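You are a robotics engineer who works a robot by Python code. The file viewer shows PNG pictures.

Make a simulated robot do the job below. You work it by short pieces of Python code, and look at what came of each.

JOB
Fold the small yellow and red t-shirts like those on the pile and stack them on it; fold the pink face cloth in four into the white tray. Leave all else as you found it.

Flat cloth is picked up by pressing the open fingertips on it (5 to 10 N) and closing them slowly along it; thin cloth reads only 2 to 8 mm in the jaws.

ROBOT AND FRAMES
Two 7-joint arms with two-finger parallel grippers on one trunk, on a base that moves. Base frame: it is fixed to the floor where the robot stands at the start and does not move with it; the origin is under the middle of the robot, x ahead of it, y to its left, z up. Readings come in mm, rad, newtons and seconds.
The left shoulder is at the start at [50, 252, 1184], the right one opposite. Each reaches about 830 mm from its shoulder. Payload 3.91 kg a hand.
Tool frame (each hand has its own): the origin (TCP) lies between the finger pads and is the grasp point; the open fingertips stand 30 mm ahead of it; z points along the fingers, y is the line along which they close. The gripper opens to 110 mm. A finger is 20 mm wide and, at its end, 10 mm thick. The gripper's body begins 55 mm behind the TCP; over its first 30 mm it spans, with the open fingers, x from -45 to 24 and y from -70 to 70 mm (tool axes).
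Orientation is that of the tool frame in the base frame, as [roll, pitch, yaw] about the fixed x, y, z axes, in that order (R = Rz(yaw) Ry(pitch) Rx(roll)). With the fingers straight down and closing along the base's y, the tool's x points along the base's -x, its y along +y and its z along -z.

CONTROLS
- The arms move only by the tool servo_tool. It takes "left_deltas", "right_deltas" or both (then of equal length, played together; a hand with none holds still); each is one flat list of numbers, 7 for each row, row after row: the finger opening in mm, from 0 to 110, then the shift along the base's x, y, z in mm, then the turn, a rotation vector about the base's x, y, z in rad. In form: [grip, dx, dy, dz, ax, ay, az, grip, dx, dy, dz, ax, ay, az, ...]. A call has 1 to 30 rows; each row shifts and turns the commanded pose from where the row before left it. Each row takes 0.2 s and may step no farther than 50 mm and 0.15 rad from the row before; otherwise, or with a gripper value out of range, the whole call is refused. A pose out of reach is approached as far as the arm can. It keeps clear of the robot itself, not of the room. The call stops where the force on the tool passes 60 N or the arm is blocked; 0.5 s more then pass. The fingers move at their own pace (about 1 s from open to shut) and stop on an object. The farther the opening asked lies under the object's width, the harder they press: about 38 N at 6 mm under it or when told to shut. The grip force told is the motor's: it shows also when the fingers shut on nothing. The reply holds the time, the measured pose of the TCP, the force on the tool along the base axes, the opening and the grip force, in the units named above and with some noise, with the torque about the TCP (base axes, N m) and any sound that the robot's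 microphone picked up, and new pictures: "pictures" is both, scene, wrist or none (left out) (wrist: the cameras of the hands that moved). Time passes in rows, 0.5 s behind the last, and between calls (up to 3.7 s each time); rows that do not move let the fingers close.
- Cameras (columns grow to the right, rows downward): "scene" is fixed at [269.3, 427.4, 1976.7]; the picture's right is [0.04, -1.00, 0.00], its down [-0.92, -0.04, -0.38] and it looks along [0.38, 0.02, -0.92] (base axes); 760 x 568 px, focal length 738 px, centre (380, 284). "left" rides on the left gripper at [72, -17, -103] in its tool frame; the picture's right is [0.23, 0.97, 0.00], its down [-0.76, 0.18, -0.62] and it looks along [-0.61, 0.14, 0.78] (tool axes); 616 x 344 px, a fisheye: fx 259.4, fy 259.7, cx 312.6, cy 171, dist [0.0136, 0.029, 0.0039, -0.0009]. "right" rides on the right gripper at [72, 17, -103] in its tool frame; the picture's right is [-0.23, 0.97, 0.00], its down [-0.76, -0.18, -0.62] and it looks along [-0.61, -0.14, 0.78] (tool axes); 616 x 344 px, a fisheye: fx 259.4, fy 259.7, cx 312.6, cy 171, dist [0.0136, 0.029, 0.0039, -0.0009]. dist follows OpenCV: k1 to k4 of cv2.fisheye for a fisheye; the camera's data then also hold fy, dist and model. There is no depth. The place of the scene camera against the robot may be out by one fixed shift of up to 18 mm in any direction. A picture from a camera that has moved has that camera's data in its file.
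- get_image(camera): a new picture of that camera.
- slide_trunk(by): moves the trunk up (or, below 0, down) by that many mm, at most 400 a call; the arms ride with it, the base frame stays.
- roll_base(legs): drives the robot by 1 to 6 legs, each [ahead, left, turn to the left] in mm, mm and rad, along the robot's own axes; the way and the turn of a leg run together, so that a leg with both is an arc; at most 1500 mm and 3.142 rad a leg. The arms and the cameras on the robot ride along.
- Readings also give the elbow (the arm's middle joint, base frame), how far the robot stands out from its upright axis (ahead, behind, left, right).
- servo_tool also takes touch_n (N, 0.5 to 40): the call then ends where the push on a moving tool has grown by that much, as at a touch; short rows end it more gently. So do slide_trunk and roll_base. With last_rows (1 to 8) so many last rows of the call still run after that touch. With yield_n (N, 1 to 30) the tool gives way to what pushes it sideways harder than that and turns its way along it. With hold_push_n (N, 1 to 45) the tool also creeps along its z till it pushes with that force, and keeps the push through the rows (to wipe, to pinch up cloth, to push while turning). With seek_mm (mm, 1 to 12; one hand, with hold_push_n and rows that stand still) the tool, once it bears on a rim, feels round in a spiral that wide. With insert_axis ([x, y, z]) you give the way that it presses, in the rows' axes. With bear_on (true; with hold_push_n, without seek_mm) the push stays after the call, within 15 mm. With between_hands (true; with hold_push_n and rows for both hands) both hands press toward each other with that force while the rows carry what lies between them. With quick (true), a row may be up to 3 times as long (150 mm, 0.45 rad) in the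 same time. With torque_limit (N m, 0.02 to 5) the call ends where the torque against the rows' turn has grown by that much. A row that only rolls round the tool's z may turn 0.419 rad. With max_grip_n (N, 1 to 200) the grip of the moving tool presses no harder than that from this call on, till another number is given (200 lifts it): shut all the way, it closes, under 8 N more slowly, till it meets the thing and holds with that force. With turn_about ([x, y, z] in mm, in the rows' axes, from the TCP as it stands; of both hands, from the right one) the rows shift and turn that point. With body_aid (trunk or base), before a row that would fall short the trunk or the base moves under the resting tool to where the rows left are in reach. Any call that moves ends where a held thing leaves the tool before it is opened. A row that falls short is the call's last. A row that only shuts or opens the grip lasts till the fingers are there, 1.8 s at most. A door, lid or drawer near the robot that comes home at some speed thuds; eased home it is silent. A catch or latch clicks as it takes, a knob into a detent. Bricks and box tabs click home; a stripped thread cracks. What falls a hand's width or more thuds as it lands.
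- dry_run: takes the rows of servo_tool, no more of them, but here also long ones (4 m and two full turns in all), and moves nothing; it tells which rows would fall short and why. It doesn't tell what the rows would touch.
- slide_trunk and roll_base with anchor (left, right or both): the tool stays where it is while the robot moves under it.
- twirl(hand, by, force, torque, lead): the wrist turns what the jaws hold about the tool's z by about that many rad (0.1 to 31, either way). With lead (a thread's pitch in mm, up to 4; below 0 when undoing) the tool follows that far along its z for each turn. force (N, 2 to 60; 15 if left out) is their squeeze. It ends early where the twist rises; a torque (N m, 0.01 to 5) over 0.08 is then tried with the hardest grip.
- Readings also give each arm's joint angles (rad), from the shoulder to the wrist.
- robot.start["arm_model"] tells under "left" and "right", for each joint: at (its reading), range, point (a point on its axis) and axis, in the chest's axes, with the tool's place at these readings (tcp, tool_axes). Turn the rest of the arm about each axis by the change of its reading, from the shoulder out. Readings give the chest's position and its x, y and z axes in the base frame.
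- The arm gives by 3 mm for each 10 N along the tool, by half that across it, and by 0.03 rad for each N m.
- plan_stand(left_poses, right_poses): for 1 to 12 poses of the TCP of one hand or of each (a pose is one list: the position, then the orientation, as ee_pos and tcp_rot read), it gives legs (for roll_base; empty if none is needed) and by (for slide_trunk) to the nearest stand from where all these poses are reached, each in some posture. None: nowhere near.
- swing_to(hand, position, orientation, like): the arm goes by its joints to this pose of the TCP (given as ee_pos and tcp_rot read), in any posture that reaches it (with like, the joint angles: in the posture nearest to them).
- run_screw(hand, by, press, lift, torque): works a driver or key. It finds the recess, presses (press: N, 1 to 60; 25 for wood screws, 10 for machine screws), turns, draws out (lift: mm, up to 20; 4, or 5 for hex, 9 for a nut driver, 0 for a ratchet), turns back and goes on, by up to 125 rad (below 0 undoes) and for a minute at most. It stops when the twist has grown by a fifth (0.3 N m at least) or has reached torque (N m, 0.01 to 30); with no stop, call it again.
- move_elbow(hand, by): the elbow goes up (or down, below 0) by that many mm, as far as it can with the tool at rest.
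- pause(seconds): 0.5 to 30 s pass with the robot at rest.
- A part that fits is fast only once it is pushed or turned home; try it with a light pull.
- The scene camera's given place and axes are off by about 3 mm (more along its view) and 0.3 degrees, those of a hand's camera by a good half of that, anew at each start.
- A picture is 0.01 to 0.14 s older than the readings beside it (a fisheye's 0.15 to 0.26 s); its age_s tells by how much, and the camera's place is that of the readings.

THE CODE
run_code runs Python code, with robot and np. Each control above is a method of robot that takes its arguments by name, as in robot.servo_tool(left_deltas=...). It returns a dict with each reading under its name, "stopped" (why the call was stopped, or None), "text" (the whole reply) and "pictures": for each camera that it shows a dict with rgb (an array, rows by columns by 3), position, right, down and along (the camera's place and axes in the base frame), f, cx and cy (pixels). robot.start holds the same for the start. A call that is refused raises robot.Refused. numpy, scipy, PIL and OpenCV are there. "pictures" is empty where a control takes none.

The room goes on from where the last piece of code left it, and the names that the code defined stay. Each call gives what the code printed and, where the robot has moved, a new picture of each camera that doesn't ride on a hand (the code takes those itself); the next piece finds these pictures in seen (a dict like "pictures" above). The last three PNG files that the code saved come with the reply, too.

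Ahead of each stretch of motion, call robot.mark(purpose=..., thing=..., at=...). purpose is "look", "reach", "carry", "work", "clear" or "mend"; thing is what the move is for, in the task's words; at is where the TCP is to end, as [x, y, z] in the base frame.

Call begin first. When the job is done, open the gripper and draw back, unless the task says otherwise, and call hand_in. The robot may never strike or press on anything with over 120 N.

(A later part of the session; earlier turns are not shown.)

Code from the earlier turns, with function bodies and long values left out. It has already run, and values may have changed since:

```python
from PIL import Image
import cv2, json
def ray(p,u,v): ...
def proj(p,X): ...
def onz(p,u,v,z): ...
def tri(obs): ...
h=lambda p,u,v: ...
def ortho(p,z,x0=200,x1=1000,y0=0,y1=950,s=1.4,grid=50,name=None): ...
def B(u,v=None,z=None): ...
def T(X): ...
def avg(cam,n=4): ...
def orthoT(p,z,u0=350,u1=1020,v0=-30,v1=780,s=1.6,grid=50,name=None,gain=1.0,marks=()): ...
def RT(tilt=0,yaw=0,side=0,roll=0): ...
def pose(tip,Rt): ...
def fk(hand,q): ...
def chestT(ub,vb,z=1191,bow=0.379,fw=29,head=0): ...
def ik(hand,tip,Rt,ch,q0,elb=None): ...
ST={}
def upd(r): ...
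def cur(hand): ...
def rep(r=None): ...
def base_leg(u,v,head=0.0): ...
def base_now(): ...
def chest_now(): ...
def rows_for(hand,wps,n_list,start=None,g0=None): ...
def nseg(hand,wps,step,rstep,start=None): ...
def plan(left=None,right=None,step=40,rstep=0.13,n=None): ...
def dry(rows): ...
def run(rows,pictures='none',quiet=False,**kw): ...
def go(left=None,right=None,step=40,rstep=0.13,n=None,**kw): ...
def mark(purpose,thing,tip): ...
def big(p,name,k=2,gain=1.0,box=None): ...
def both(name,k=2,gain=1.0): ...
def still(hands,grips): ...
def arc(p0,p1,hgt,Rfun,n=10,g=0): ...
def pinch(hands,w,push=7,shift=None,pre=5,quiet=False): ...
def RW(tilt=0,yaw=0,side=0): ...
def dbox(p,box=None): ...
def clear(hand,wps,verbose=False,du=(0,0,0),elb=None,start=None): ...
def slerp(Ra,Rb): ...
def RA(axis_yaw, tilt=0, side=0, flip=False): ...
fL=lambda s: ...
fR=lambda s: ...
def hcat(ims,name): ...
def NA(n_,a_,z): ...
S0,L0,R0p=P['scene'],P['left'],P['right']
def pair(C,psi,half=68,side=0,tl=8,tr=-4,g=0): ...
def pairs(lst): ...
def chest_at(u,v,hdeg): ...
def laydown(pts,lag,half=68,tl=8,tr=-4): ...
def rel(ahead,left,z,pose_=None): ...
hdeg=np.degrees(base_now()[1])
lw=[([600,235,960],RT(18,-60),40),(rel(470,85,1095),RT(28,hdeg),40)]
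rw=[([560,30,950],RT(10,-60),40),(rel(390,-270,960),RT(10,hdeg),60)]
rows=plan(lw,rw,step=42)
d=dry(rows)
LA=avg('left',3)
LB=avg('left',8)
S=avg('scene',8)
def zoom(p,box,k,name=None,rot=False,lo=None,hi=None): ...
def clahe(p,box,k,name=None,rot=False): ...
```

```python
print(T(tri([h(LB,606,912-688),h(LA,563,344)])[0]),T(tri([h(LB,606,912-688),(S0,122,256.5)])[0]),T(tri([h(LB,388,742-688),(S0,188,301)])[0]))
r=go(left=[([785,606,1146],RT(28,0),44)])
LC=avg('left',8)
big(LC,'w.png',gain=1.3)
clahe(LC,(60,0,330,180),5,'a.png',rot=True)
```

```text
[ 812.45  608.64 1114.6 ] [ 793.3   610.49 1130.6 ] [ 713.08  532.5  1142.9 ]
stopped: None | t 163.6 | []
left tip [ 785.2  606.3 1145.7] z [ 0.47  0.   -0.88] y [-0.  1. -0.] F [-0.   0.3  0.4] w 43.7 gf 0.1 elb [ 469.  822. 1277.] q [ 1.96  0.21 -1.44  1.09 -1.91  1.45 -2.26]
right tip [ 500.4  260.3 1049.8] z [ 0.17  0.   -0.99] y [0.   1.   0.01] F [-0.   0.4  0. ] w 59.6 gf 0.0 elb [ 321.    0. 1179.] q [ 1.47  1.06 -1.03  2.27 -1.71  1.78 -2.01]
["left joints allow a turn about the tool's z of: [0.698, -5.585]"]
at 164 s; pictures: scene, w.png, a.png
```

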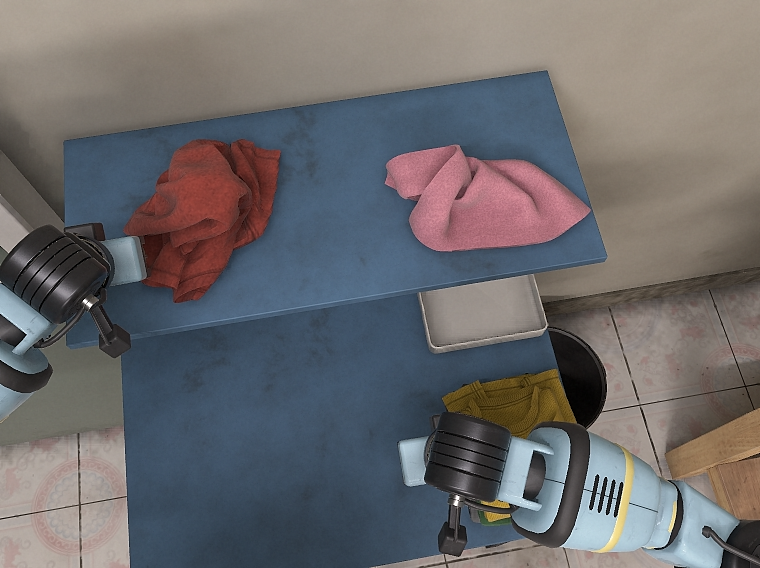

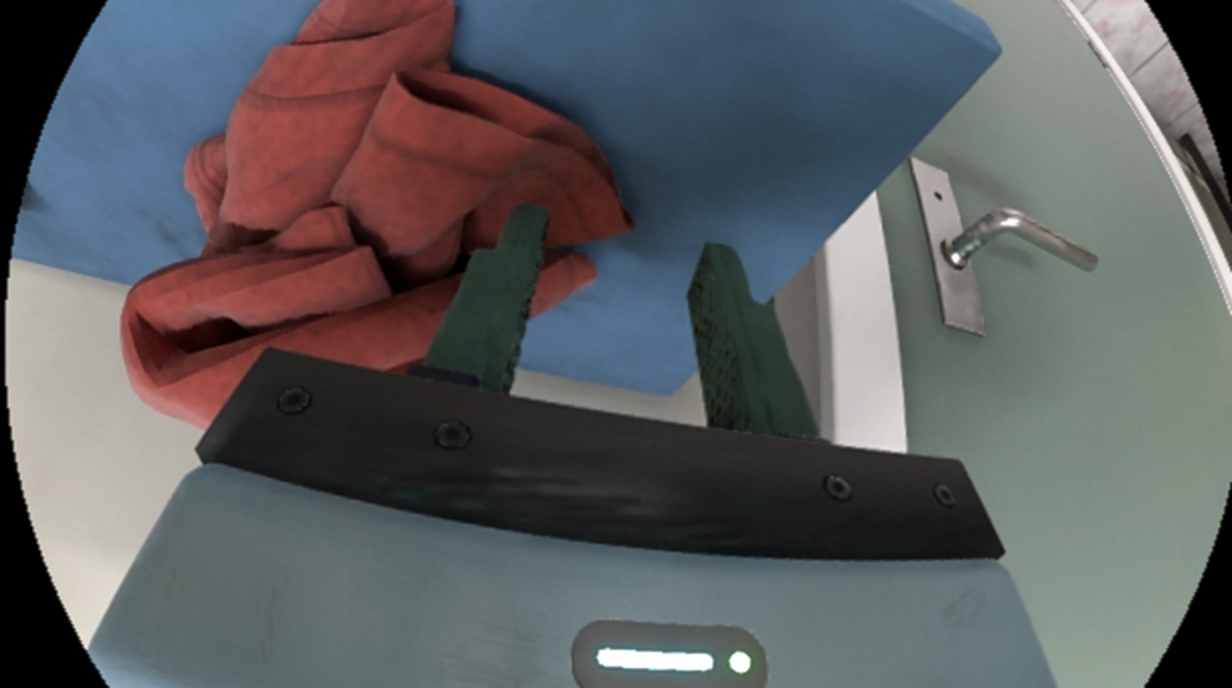

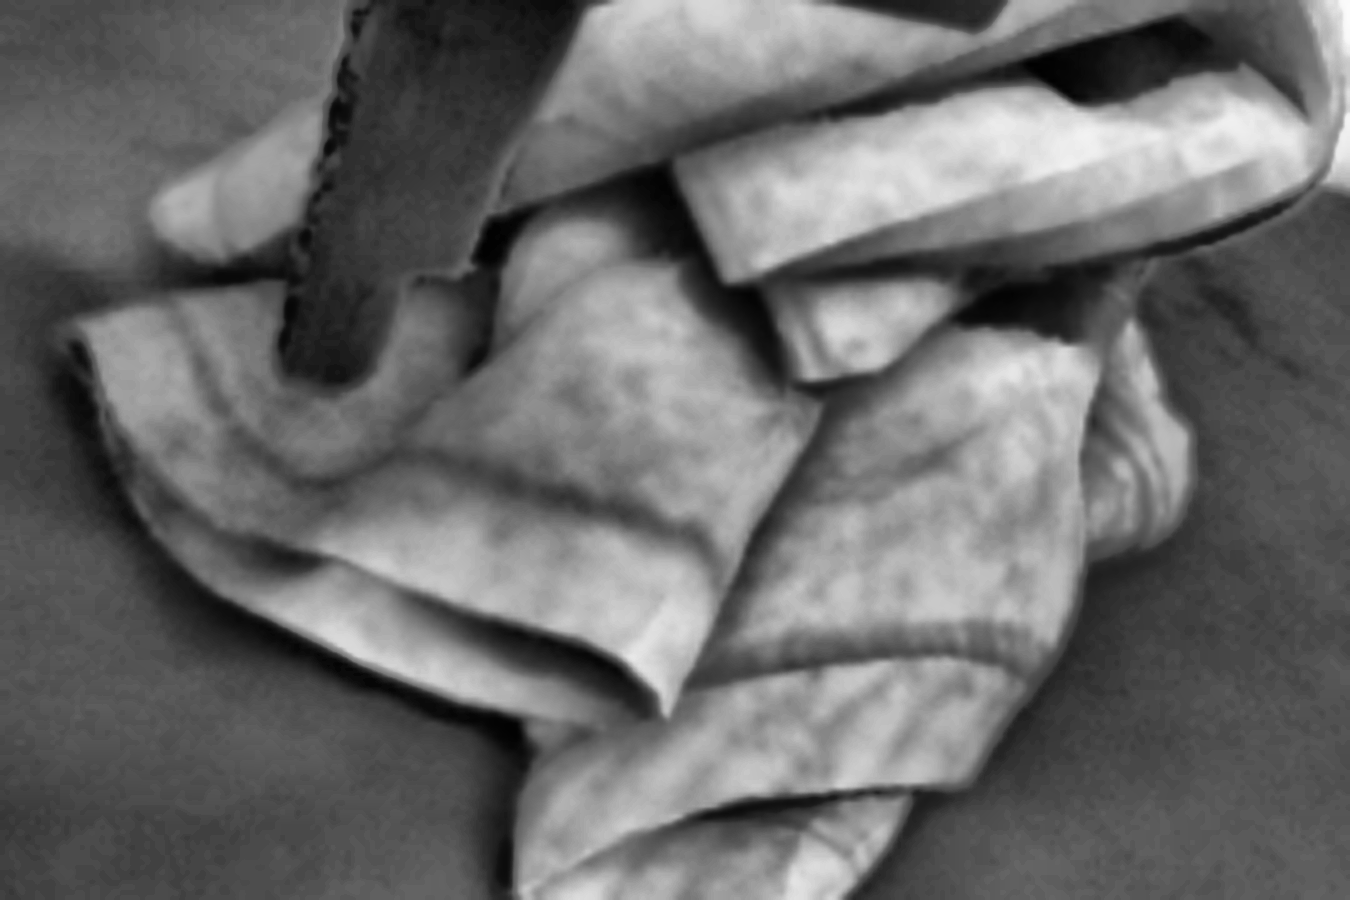

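```python
mark('reach','red t-shirt',[915,410,1160])
r=go(right=[([560,330,1160],RT(25,5),36)],quiet=True)
r=upd(robot.roll_base(legs=[[50,0,0]],anchor='left')); rep(r); print(base_now())
rw=[([760,370,1200],RT(32,11),34),([885,392,1175],RT(32,11),34)]
clear('right',rw,True)
rows=plan(right=rw,step=40);d=dry(rows)
if 'every row' in d['text']:
    r=run(rows)
    Rr=avg('right',4);big(Rr,'w.png',gain=1.3)
    orthoT(Rr,1116,gain=1.4,u0=800,u1=990,v0=330,v1=520,s=5,name='a.png',grid=20)
```

```text
["right joints allow a turn about the tool's z of: [4.887, -1.047]"]
stopped: None | t 166.6 | []
left tip [ 783.5  606.2 1147.1] z [ 0.48 -0.   -0.88] y [-0.01  1.   -0.  ] F [-0.3  0.6 -0.2] w 43.7 gf 0.1 elb [ 511.  857. 1277.] q [ 1.97  0.32 -1.44  1.38 -1.91  1.52 -2.09]
right tip [ 608.4  330.2 1160.7] z [ 0.42  0.04 -0.91] y [-0.08  1.   -0.  ] F [-0.2  0.5 -0.5] w 35.5 gf 0.0 elb [ 431.   47. 1251.] q [ 1.87  0.84 -1.17  2.16 -1.72  1.76 -1.97]
(array([160., 529.]), np.float64(0.002))
[ 658.  343. 1174.] clr 73 err 0.0 [ 1.89  0.77 -1.19  1.99 -1.79  1.71 -2.09] elb [ 448.   67. 1254.] wr [ 558.  331. 1369.]
[ 708.  356. 1187.] clr 73 err 0.0 [ 1.9   0.68 -1.21  1.81 -1.84  1.65 -2.22] elb [ 464.   89. 1259.] wr [ 601.  339. 1378.]
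[ 760.  370. 1200.] clr 86 err 0.0 [ 1.92  0.58 -1.22  1.61 -1.89  1.58 -2.36] elb [ 480.  117. 1266.] wr [ 646.  348. 1387.]
[ 801.  377. 1192.] clr 78 err 0.0 [ 1.92  0.5  -1.25  1.42 -1.91  1.52 -2.46] elb [ 493.  143. 1265.] wr [ 687.  355. 1378.]
[ 842.  385. 1184.] clr 70 err 0.0 [ 1.92  0.39 -1.26  1.19 -1.93  1.45 -2.57] elb [ 505.  176. 1266.] wr [ 728.  362. 1370.]
[ 885.  392. 1175.] clr 61 err 0.0 [ 1.93  0.25 -1.27  0.89 -1.93  1.38 -2.72] elb [ 516.  221. 1270.] wr [ 771.  370. 1362.]
right shelf clearance 61.0 ik err 0.0 body over table 453.0
dry(9 rows): every row is in reach
stopped: None | t 168.9 | []
left tip [ 784.9  606.2 1146.5] z [ 0.48 -0.   -0.88] y [-0.01  1.   -0.  ] F [-0.3  0.7 -0.2] w 43.7 gf 0.1 elb [ 512.  857. 1277.] q [ 1.97  0.32 -1.44  1.38 -1.91  1.52 -2.09]
right tip [ 885.8  391.9 1175.1] z [ 0.52  0.1  -0.85] y [-0.19  0.98 -0.  ] F [-0.1  0.1 -0.8] w 35.5 gf 0.1 elb [ 518.  221. 1270.] q [ 1.93  0.25 -1.26  0.89 -1.94  1.38 -2.72]
["right joints allow a turn about the tool's z of: [5.934, -0.175]"]
at 169 s; pictures: scene, w.png, a.png
```

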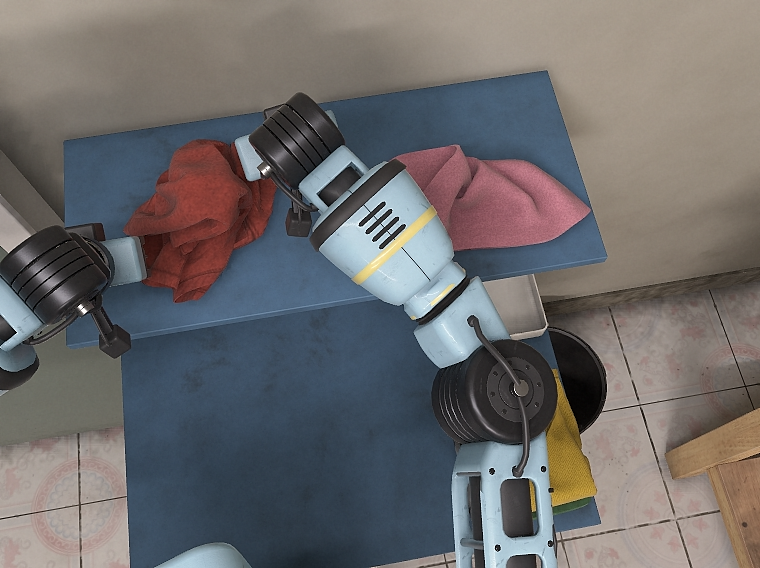

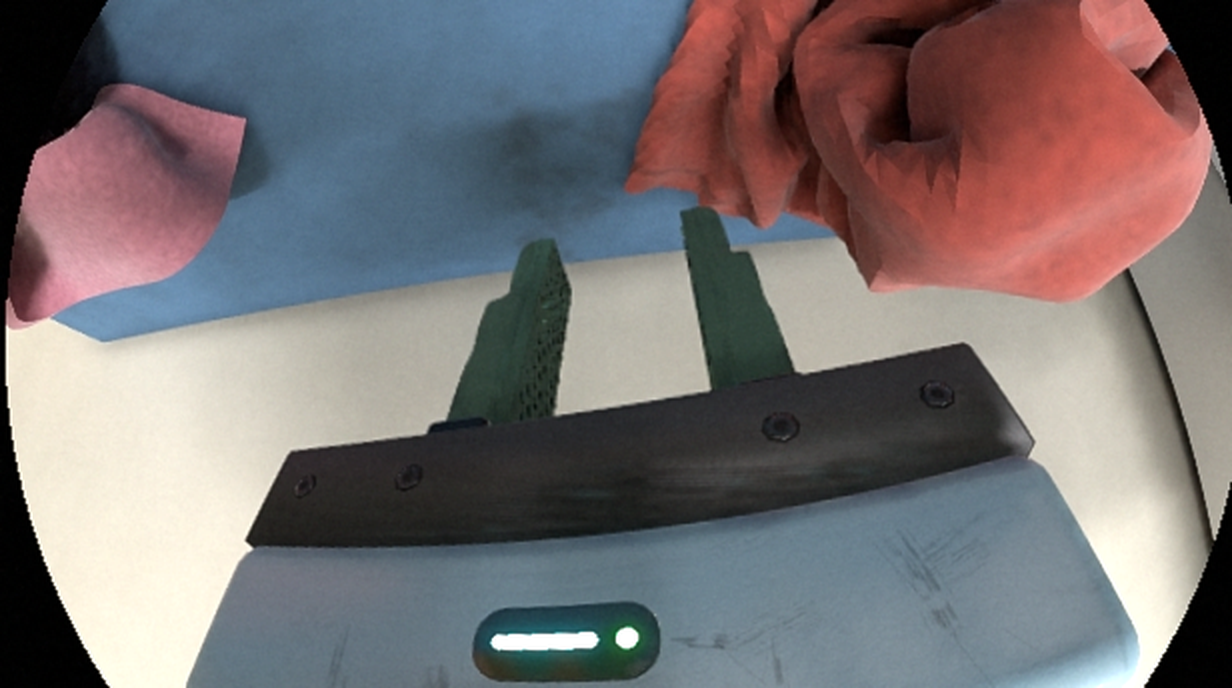

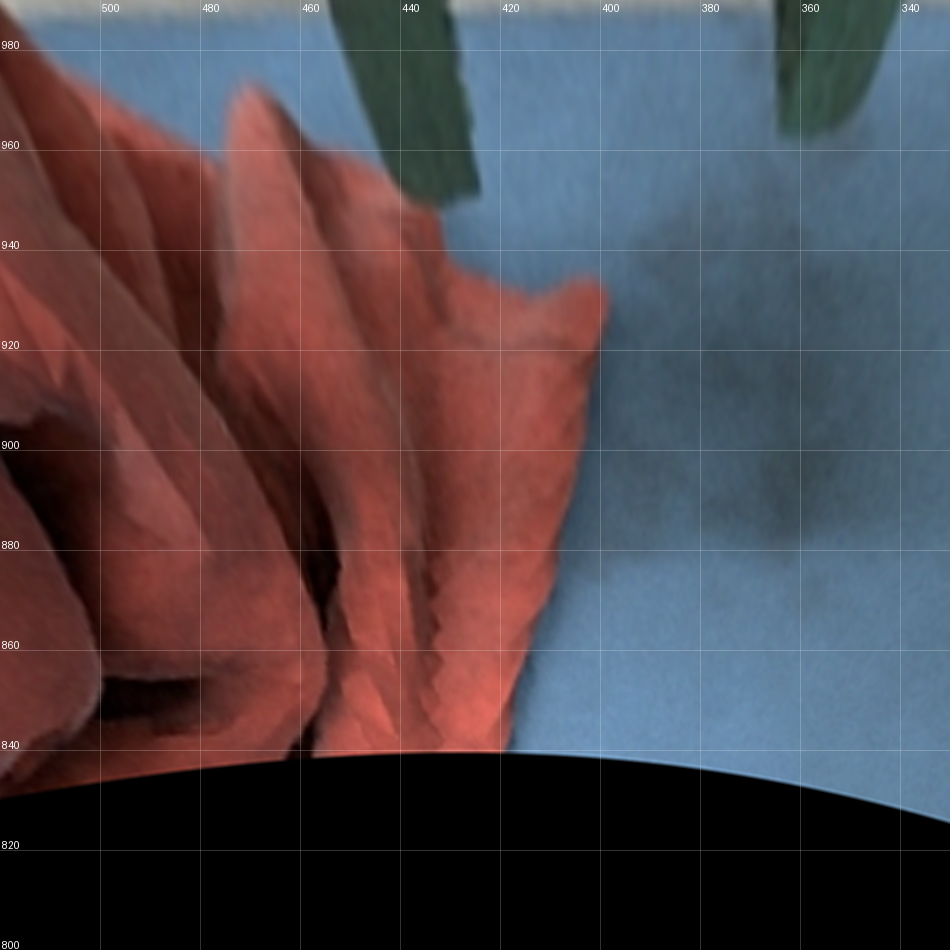

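```python
RL1=RT(28,0,-2);RR1=RT(32,11,2)
mark('reach','red t-shirt',[921,413,1116])
r=go(left=[([806,594,1136],RL1,40),([807,594,1124],RL1,40)],right=[([919,412,1140],RR1,30),([919,412,1124],RR1,30)],step=25,quiet=True)
def pinch2(ws,push=8,shift=None,pre=8):
    n=max(int(np.ceil((w-12)/4)) for w in ws.values()); rows={}
    for h_,w in ws.items():
        gs=[w]*pre+list(np.linspace(w,12,n+1)[1:])+[0,0]; prev=w; rs=[]
        for g in gs:
            ge=max(g,4); d=np.array(shift[h_],float)*(prev-ge)/2 if shift and h_ in shift else np.zeros(3)
            if np.linalg.norm(d)<1e-6 and g!=prev and g>0: d=np.array([0,0,-0.05])
            rs.append([float(g)]+list(B(d))+[0,0,0]); prev=ge
        rows[h_]=rs
    return run(rows,hold_push_n=push)
r=pinch2({'left':40,'right':30},push=8,shift={'left':[0,-1,0],'right':[-.19,.98,0]},pre=9)
L=avg('left',2);Rr=avg('right',2);both('w.png',gain=1.3)
```

```text
["left joints allow a turn about the tool's z of: [0.873, -5.585]", "right joints allow a turn about the tool's z of: [5.934, -0.175]"]
stopped: None | t 174.9 | []
left tip [ 810.   576.3 1121.9] z [ 0.47 -0.03 -0.88] y [-0.    1.   -0.04] F [0.5 2.  7.8] w 3.3 gf 10.1 elb [ 520.  824. 1264.] q [ 1.92  0.22 -1.45  1.22 -1.93  1.44 -2.13]
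right tip [ 920.7  426.1 1121.3] z [ 0.52  0.14 -0.84] y [-0.19  0.98  0.04] F [-0.8 -1.9  8.2] w 3.7 gf 8.6 elb [ 523.  289. 1254.] q [ 1.88  0.05 -1.27  0.53 -1.93  1.21 -2.86]
["left joints allow a turn about the tool's z of: [0.873, -5.585]", "right joints allow a turn about the tool's z of: [5.934, -0.175]"]
at 175 s; pictures: scene, w.png
```

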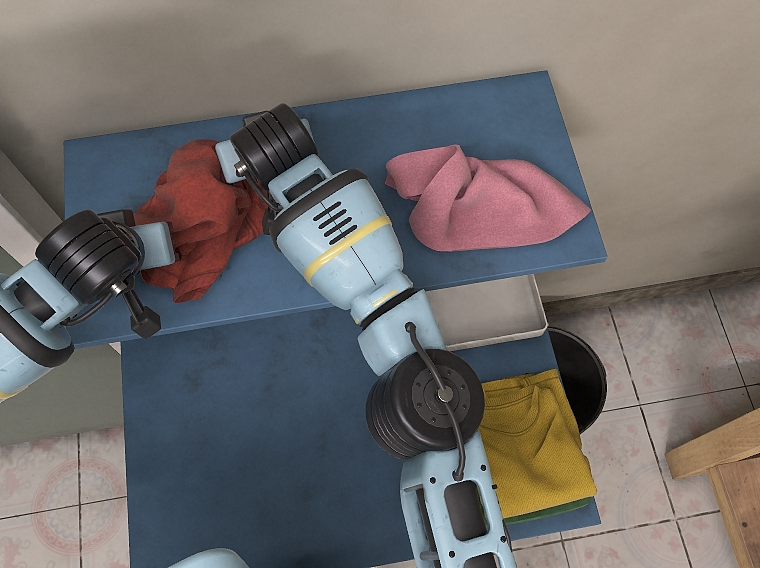

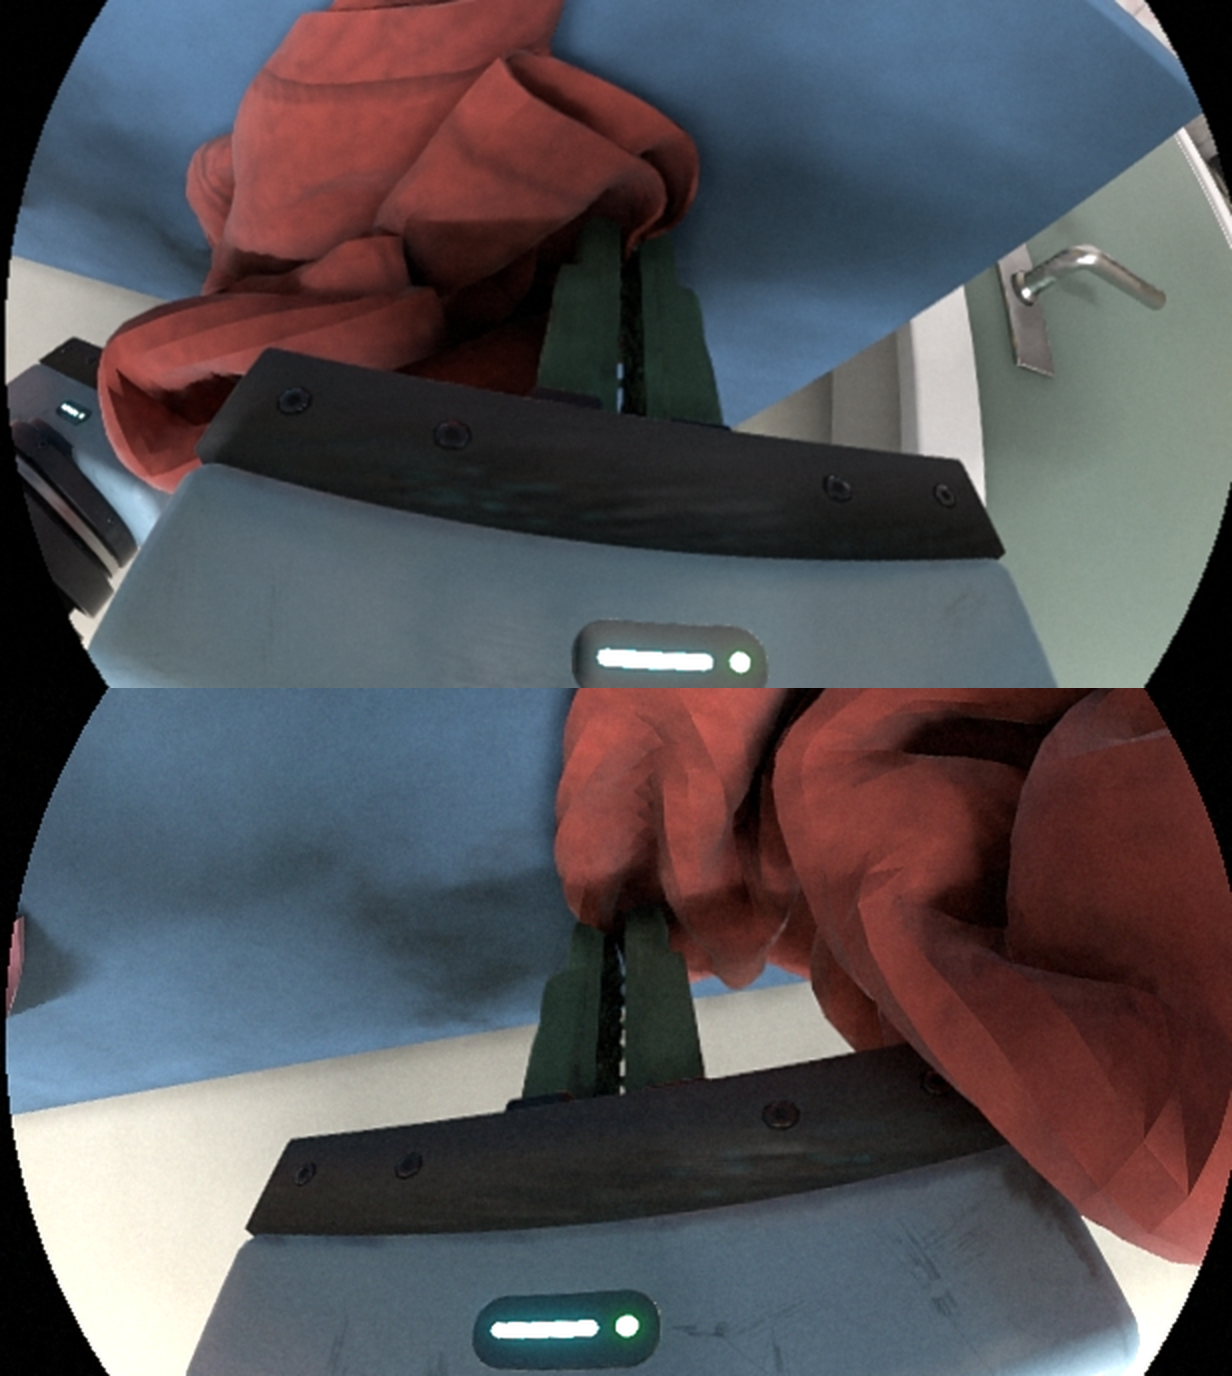

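```python
lw=[([800,585,1180],RT(32,0),0),([730,670,1300],RT(50,-15),0),([660,720,1340],RT(58,-25),0)]
rw=[([895,420,1180],RT(36,8),0),([780,365,1300],RT(50,8),0),([660,330,1340],RT(58,15),0)]
clear('left',lw,True);clear('right',rw,True)
rows=plan(lw,rw,step=32);d=dry(rows)
if 'every row' in d['text']:
    mark('work','red t-shirt',[660,330,1340])
    r=run(rows)
    S=avg('scene',3);L=avg('left',2);Rr=avg('right',2);both('w.png',gain=1.3);big(S,'s.png',2,gain=1.3)
```

```text
[ 800.  585. 1180.] clr 66 err 0.0 [ 2.02  0.24 -1.43  1.28 -1.93  1.51 -2.12] elb [ 512.  831. 1294.] wr [ 683.  585. 1367.]
[ 777.  613. 1220.] clr 106 err 0.0 [ 2.05  0.4  -1.39  1.51 -1.94  1.49 -2.13] elb [ 497.  884. 1304.] wr [ 642.  626. 1393.]
[ 754.  641. 1259.] clr 145 err 0.0 [ 2.08  0.55 -1.34  1.69 -1.94  1.47 -2.17] elb [ 477.  929. 1311.] wr [ 604.  669. 1418.]
[ 730.  670. 1300.] clr 186 err 0.0 [ 2.11  0.69 -1.27  1.82 -1.91  1.42 -2.25] elb [ 451.  969. 1314.] wr [ 567.  714. 1441.]
[ 707.  686. 1313.] clr 199 err 0.0 [ 2.11  0.78 -1.23  1.92 -1.87  1.39 -2.29] elb [ 431.  996. 1310.] wr [ 541.  742. 1447.]
[ 684.  703. 1326.] clr 213 err 0.0 [ 2.11  0.88 -1.18  2.   -1.82  1.35 -2.34] elb [ 410. 1020. 1305.] wr [ 516.  770. 1452.]
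[ 660.  720. 1340.] clr 230 err 0.0 [ 2.11  0.98 -1.13  2.07 -1.76  1.31 -2.41] elb [ 385. 1042. 1299.] wr [ 491.  799. 1457.]
left shelf clearance 66.0 ik err 0.0 body over table 458.0
[ 912.  424. 1141.] clr 27 err 0.0 [ 1.89  0.12 -1.28  0.68 -1.96  1.25 -2.75] elb [ 522.  267. 1258.] wr [ 793.  398. 1324.]
[ 904.  422. 1160.] clr 46 err 0.0 [ 1.91  0.16 -1.29  0.79 -1.98  1.28 -2.68] elb [ 520.  252. 1264.] wr [ 780.  400. 1341.]
[ 895.  420. 1180.] clr 66 err 0.0 [ 1.93  0.19 -1.29  0.87 -2.    1.32 -2.61] elb [ 518.  241. 1272.] wr [ 767.  402. 1358.]
[ 857.  402. 1220.] clr 106 err 0.0 [ 1.95  0.37 -1.27  1.22 -2.03  1.38 -2.46] elb [ 506.  183. 1278.] wr [ 715.  382. 1387.]
[ 819.  384. 1259.] clr 145 err 0.0 [ 1.99  0.5  -1.24  1.46 -2.05  1.44 -2.36] elb [ 489.  142. 1286.] wr [ 664.  362. 1414.]
[ 780.  365. 1300.] clr 186 err 0.0 [ 2.03  0.61 -1.19  1.65 -2.04  1.48 -2.3 ] elb [ 470.  110. 1297.] wr [ 613.  342. 1441.]
[ 740.  353. 1313.] clr 199 err 0.0 [ 2.03  0.71 -1.15  1.82 -2.01  1.5  -2.27] elb [ 451.   80. 1295.] wr [ 568.  322. 1447.]
[ 701.  342. 1326.] clr 212 err 0.0 [ 2.04  0.81 -1.1   1.97 -1.96  1.51 -2.25] elb [ 429.   54. 1294.] wr [ 524.  302. 1452.]
[ 660.  330. 1340.] clr 230 err 0.0 [ 2.05  0.91 -1.04  2.11 -1.9   1.5  -2.24] elb [ 405.   30. 1294.] wr [ 480.  282. 1457.]
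right shelf clearance 27.0 ik err 0.0 body over table 415.0
dry(14 rows): every row is in reach
stopped: None | t 178.6 | []
left tip [ 660.7  719.3 1334.4] z [ 0.77 -0.36 -0.53] y [0.42 0.91 0.  ] F [-0.5  0.2  0.3] w 3.3 gf 9.2 elb [ 386. 1042. 1297.] q [ 2.1   0.98 -1.13  2.08 -1.76  1.31 -2.4 ]
right tip [ 661.   330.2 1333.4] z [ 0.81  0.21 -0.54] y [-0.25  0.97 -0.  ] F [-0.7  0.8 -1.6] w 3.7 gf 9.3 elb [ 404.   29. 1295.] q [ 2.07  0.92 -1.07  2.11 -1.9   1.49 -2.22]
["left joints allow a turn about the tool's z of: [0.524, -5.411]", "right joints allow a turn about the tool's z of: [5.411, -0.698]"]
at 180 s; pictures: scene, w.png, s.png
```

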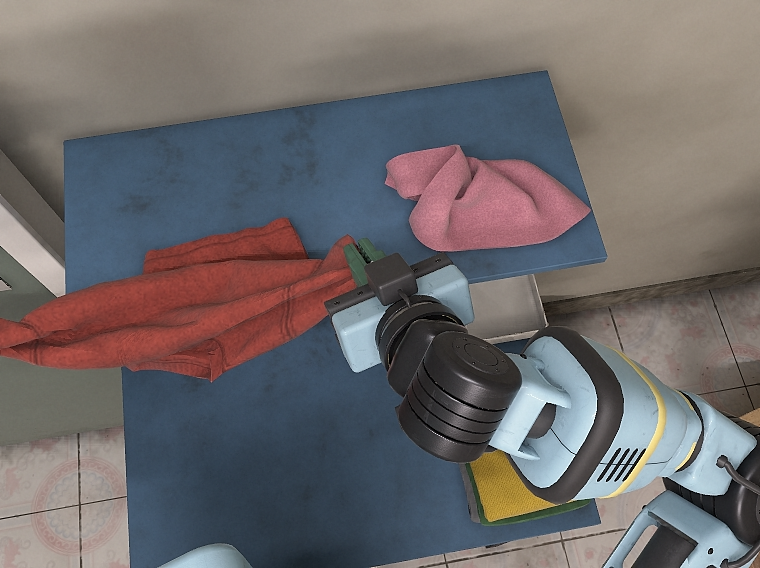

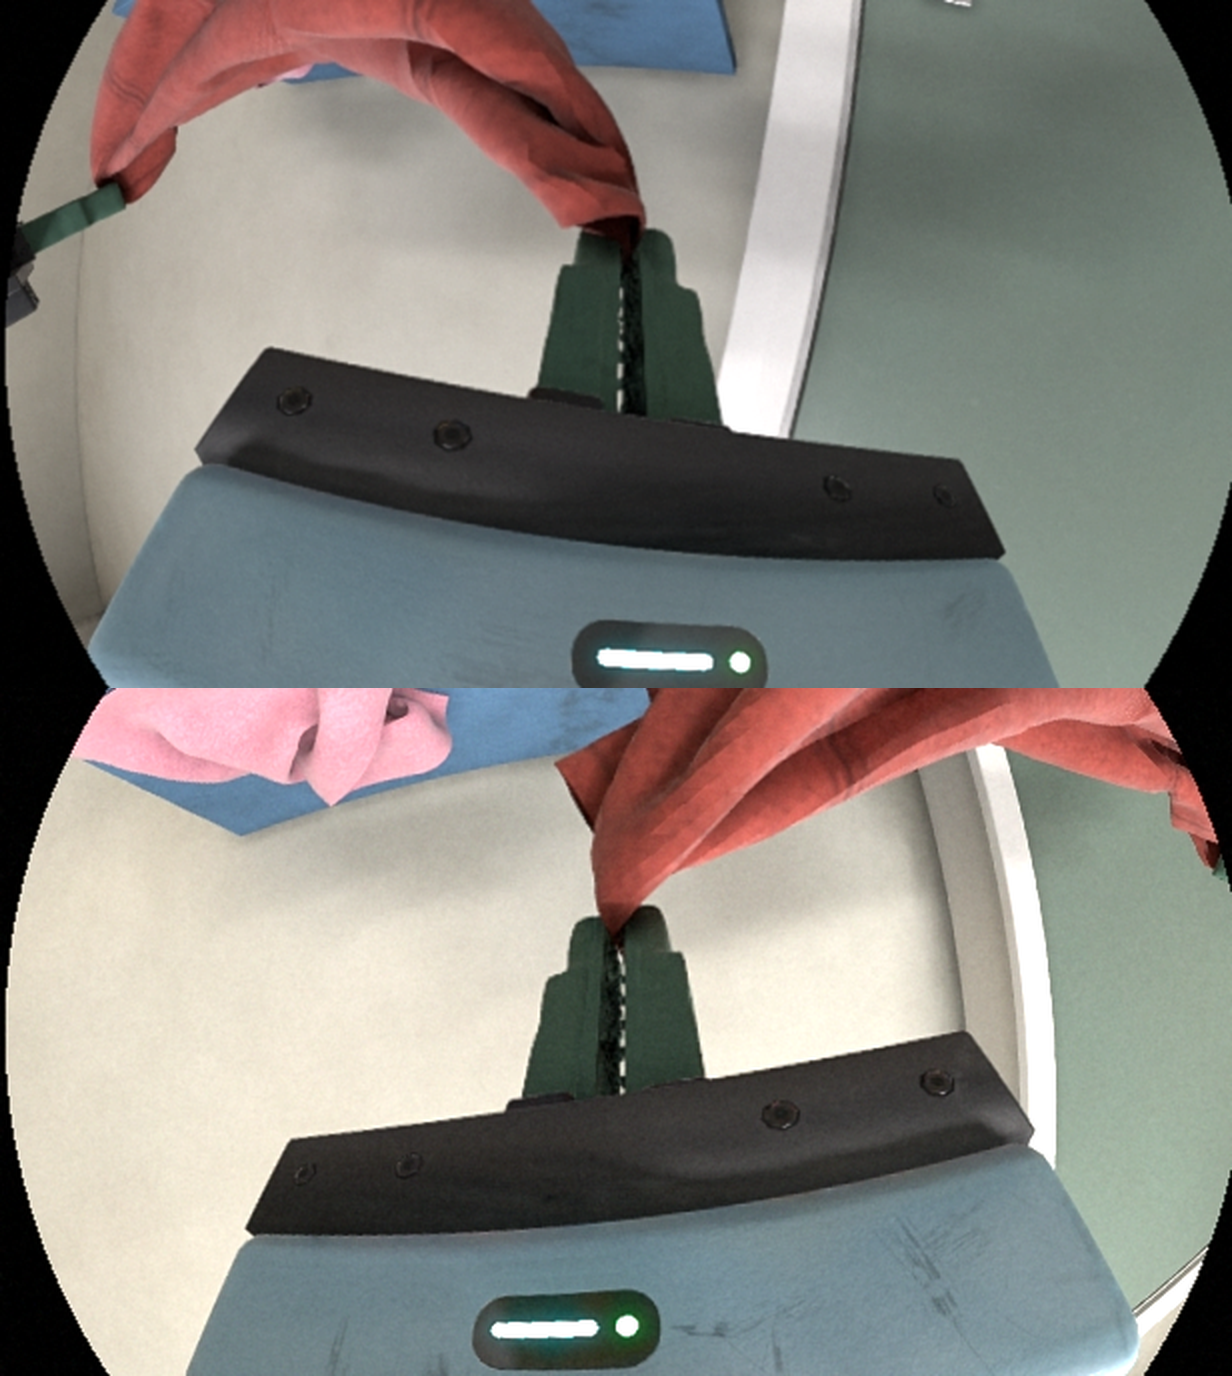

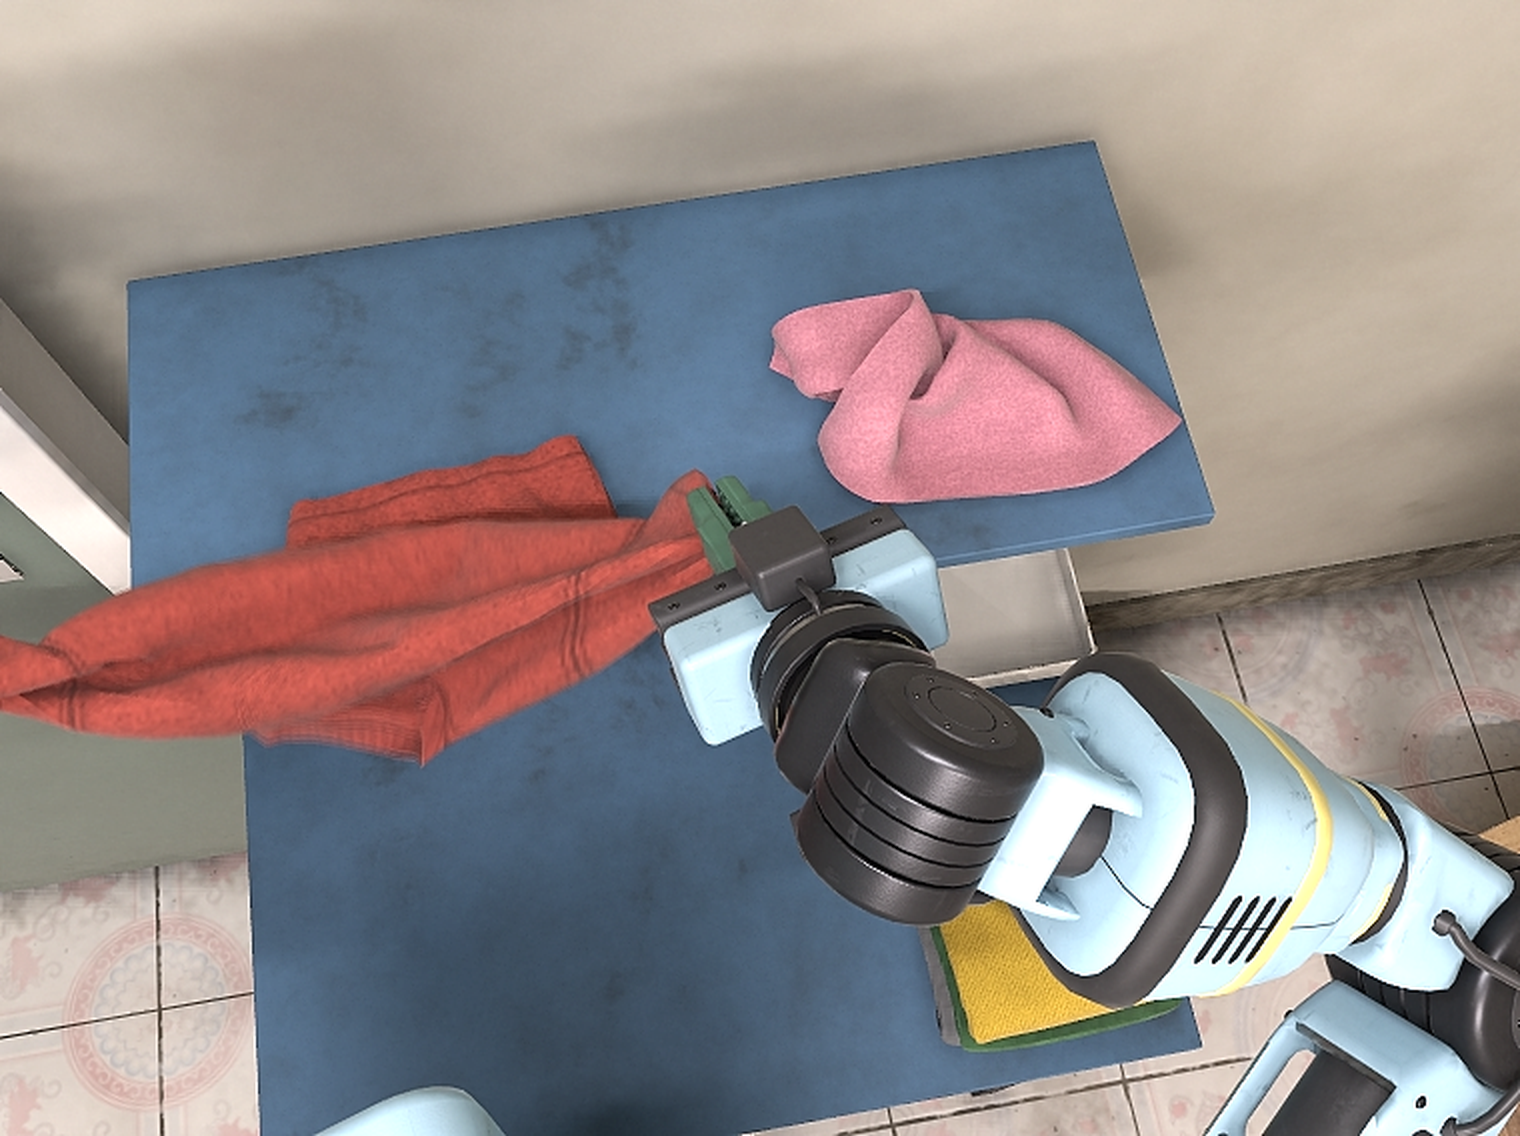

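```python
S=avg('scene',8)
clahe(S,(0,200,380,400),4,'a.png')
zoom(S,(100,300,260,400),8,'b.png')
```

```text
at 180 s; pictures: a.png, b.png
```

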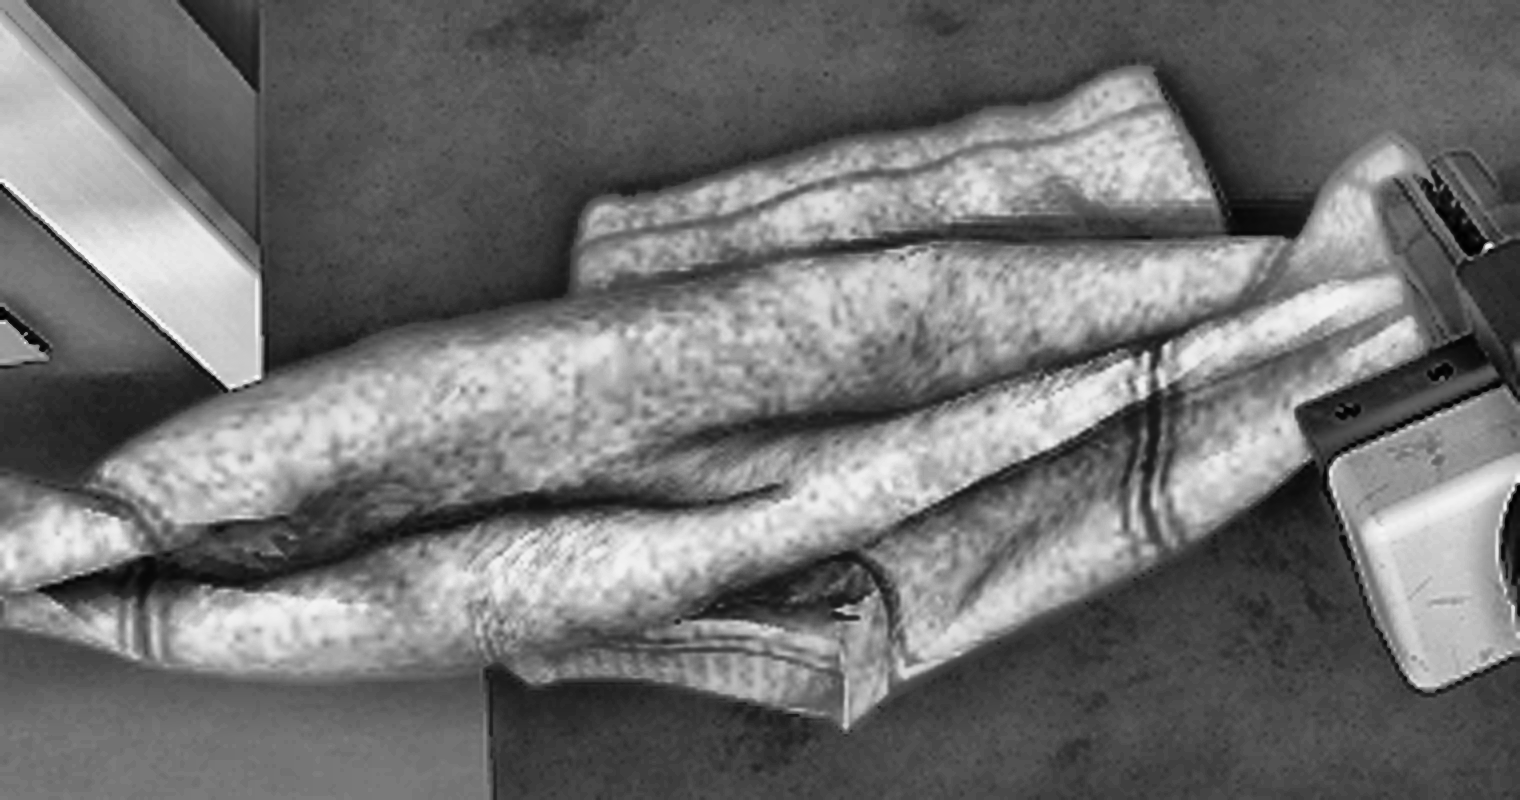

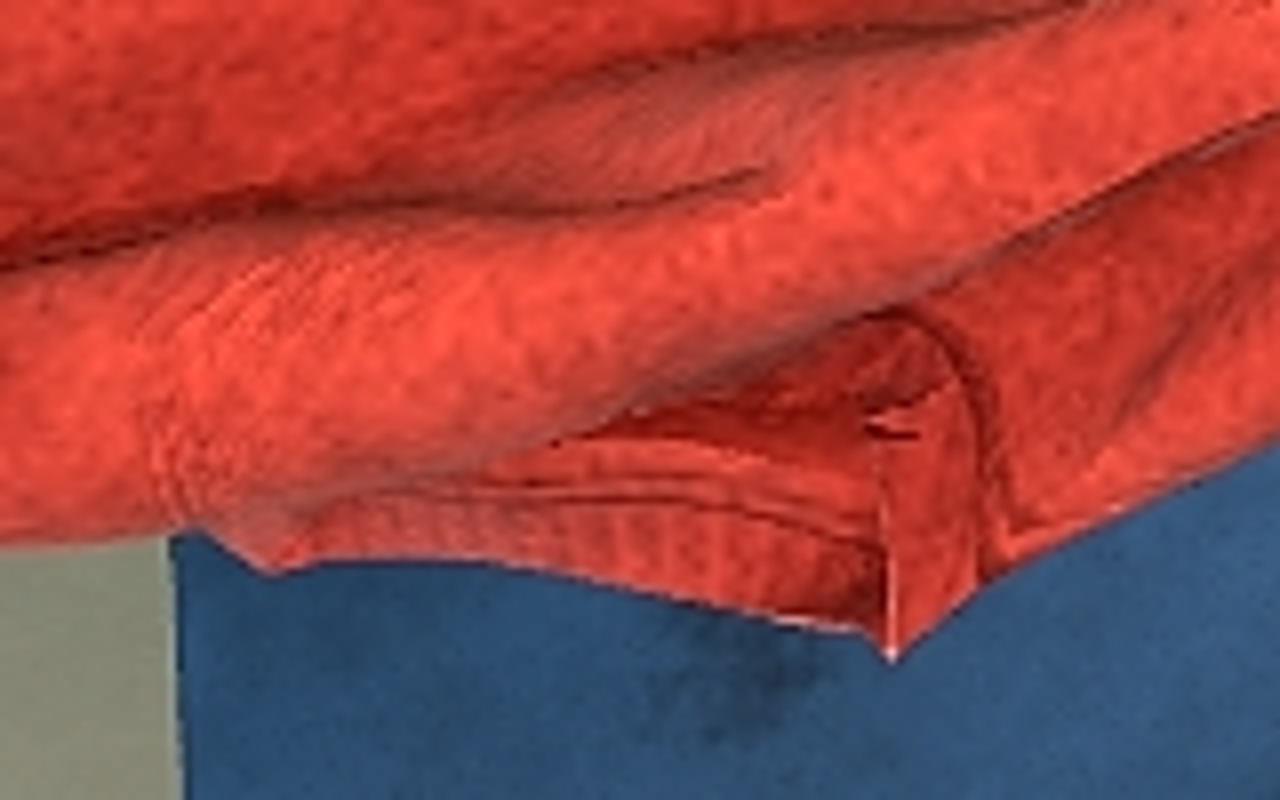

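```python
for nm,a,b,c in [('handle base',(805,322),(908,248),(955,255)),('handle tip',(918,322),(1043,253),(1093,263)),('plate low',(785,248),(872,163),(911,157)),('plate top',(822,377),(936,319),(984,335))]:
    X,e=tri([h(LA,*a),h(LB,*b),h(LC,*c)]);print(nm,T(X).round(),e)
# door frame edges on the plane u=const
def onu(p,px,py,u_):
    o,d=ray(p,px/2,py/2);o=T(o);d=T(d);return (o+d*(u_-o[0])/d[0]).round()
for u_ in [900,940,980]: print(u_,onu(LB,835,170,u_),onu(LB,785,250,u_),onu(LA,748,120,u_),onu(LA,703,120,u_))
```

```text
handle base [ 879.  854. 1014.] [2.7, 1.9, 2.1]
handle tip [ 832.  972. 1011.] [3.8, 1.9, 2.0]
plate low [884. 837. 922.] [3.3, 2.8, 1.9]
plate top [ 884.  875. 1072.] [3.0, 1.7, 1.7]
900 [900. 806. 934.] [ 900.  749. 1037.] [900. 803. 697.] [900. 737. 725.]
940 [940. 836. 887.] [ 940.  770. 1005.] [940. 821. 646.] [940. 750. 676.]
980 [980. 865. 841.] [980. 792. 973.] [980. 840. 595.] [980. 762. 628.]
at 180 s; pictures: none, as the robot has not moved
```

```python
lw=[([570,750,1320],RT(58,-25),0),([555,755,1270],RT(50,-25),0)]
rw=[([570,305,1320],RT(58,10),0),([555,300,1270],RT(50,0),0)]
rows=plan(lw,rw,step=25);d=dry(rows)
if 'every row' in d['text']:
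    r=run(rows)
    r=upd(robot.pause(seconds=1.0));rep()
    S=avg('scene',3);L=avg('left',2);Rr=avg('right',2);both('w.png',gain=1.3);big(S,'s.png',3,gain=1.4,box=(0,270,460,568))
```

```text
dry(7 rows): every row is in reach
stopped: None | t 182.1 | []
left tip [ 554.9  755.6 1270.7] z [ 0.69 -0.32 -0.64] y [ 0.42  0.91 -0.  ] F [ 0.1 -0.6 -0.5] w 3.3 gf 9.0 elb [ 310. 1089. 1277.] q [ 2.1   1.25 -1.09  2.42 -1.57  1.37 -2.32]
right tip [ 555.2  300.3 1270.2] z [ 0.77  0.01 -0.64] y [-0.01  1.    0.  ] F [-0.5  1.4 -1.4] w 3.7 gf 8.7 elb [ 381.   11. 1299.] q [ 2.11  1.   -1.05  2.47 -1.76  1.81 -1.78]
["left joints allow a turn about the tool's z of: [0.698, -5.236]", "right joints allow a turn about the tool's z of: [4.712, -1.222]"]
left tip [ 554.9  755.4 1270.8] z [ 0.69 -0.32 -0.64] y [ 0.42  0.91 -0.  ] F [-0.  -0.5 -0.1] w 3.3 gf 9.6 elb [ 310. 1089. 1277.] q [ 2.1   1.25 -1.09  2.42 -1.57  1.37 -2.32]
right tip [ 555.   300.1 1270.3] z [ 0.77  0.01 -0.64] y [-0.01  1.    0.  ] F [-0.7  1.6 -1.2] w 3.7 gf 9.1 elb [ 381.   11. 1299.] q [ 2.11  1.   -1.05  2.47 -1.76  1.81 -1.78]
at 185 s; pictures: scene, w.png, s.png
```

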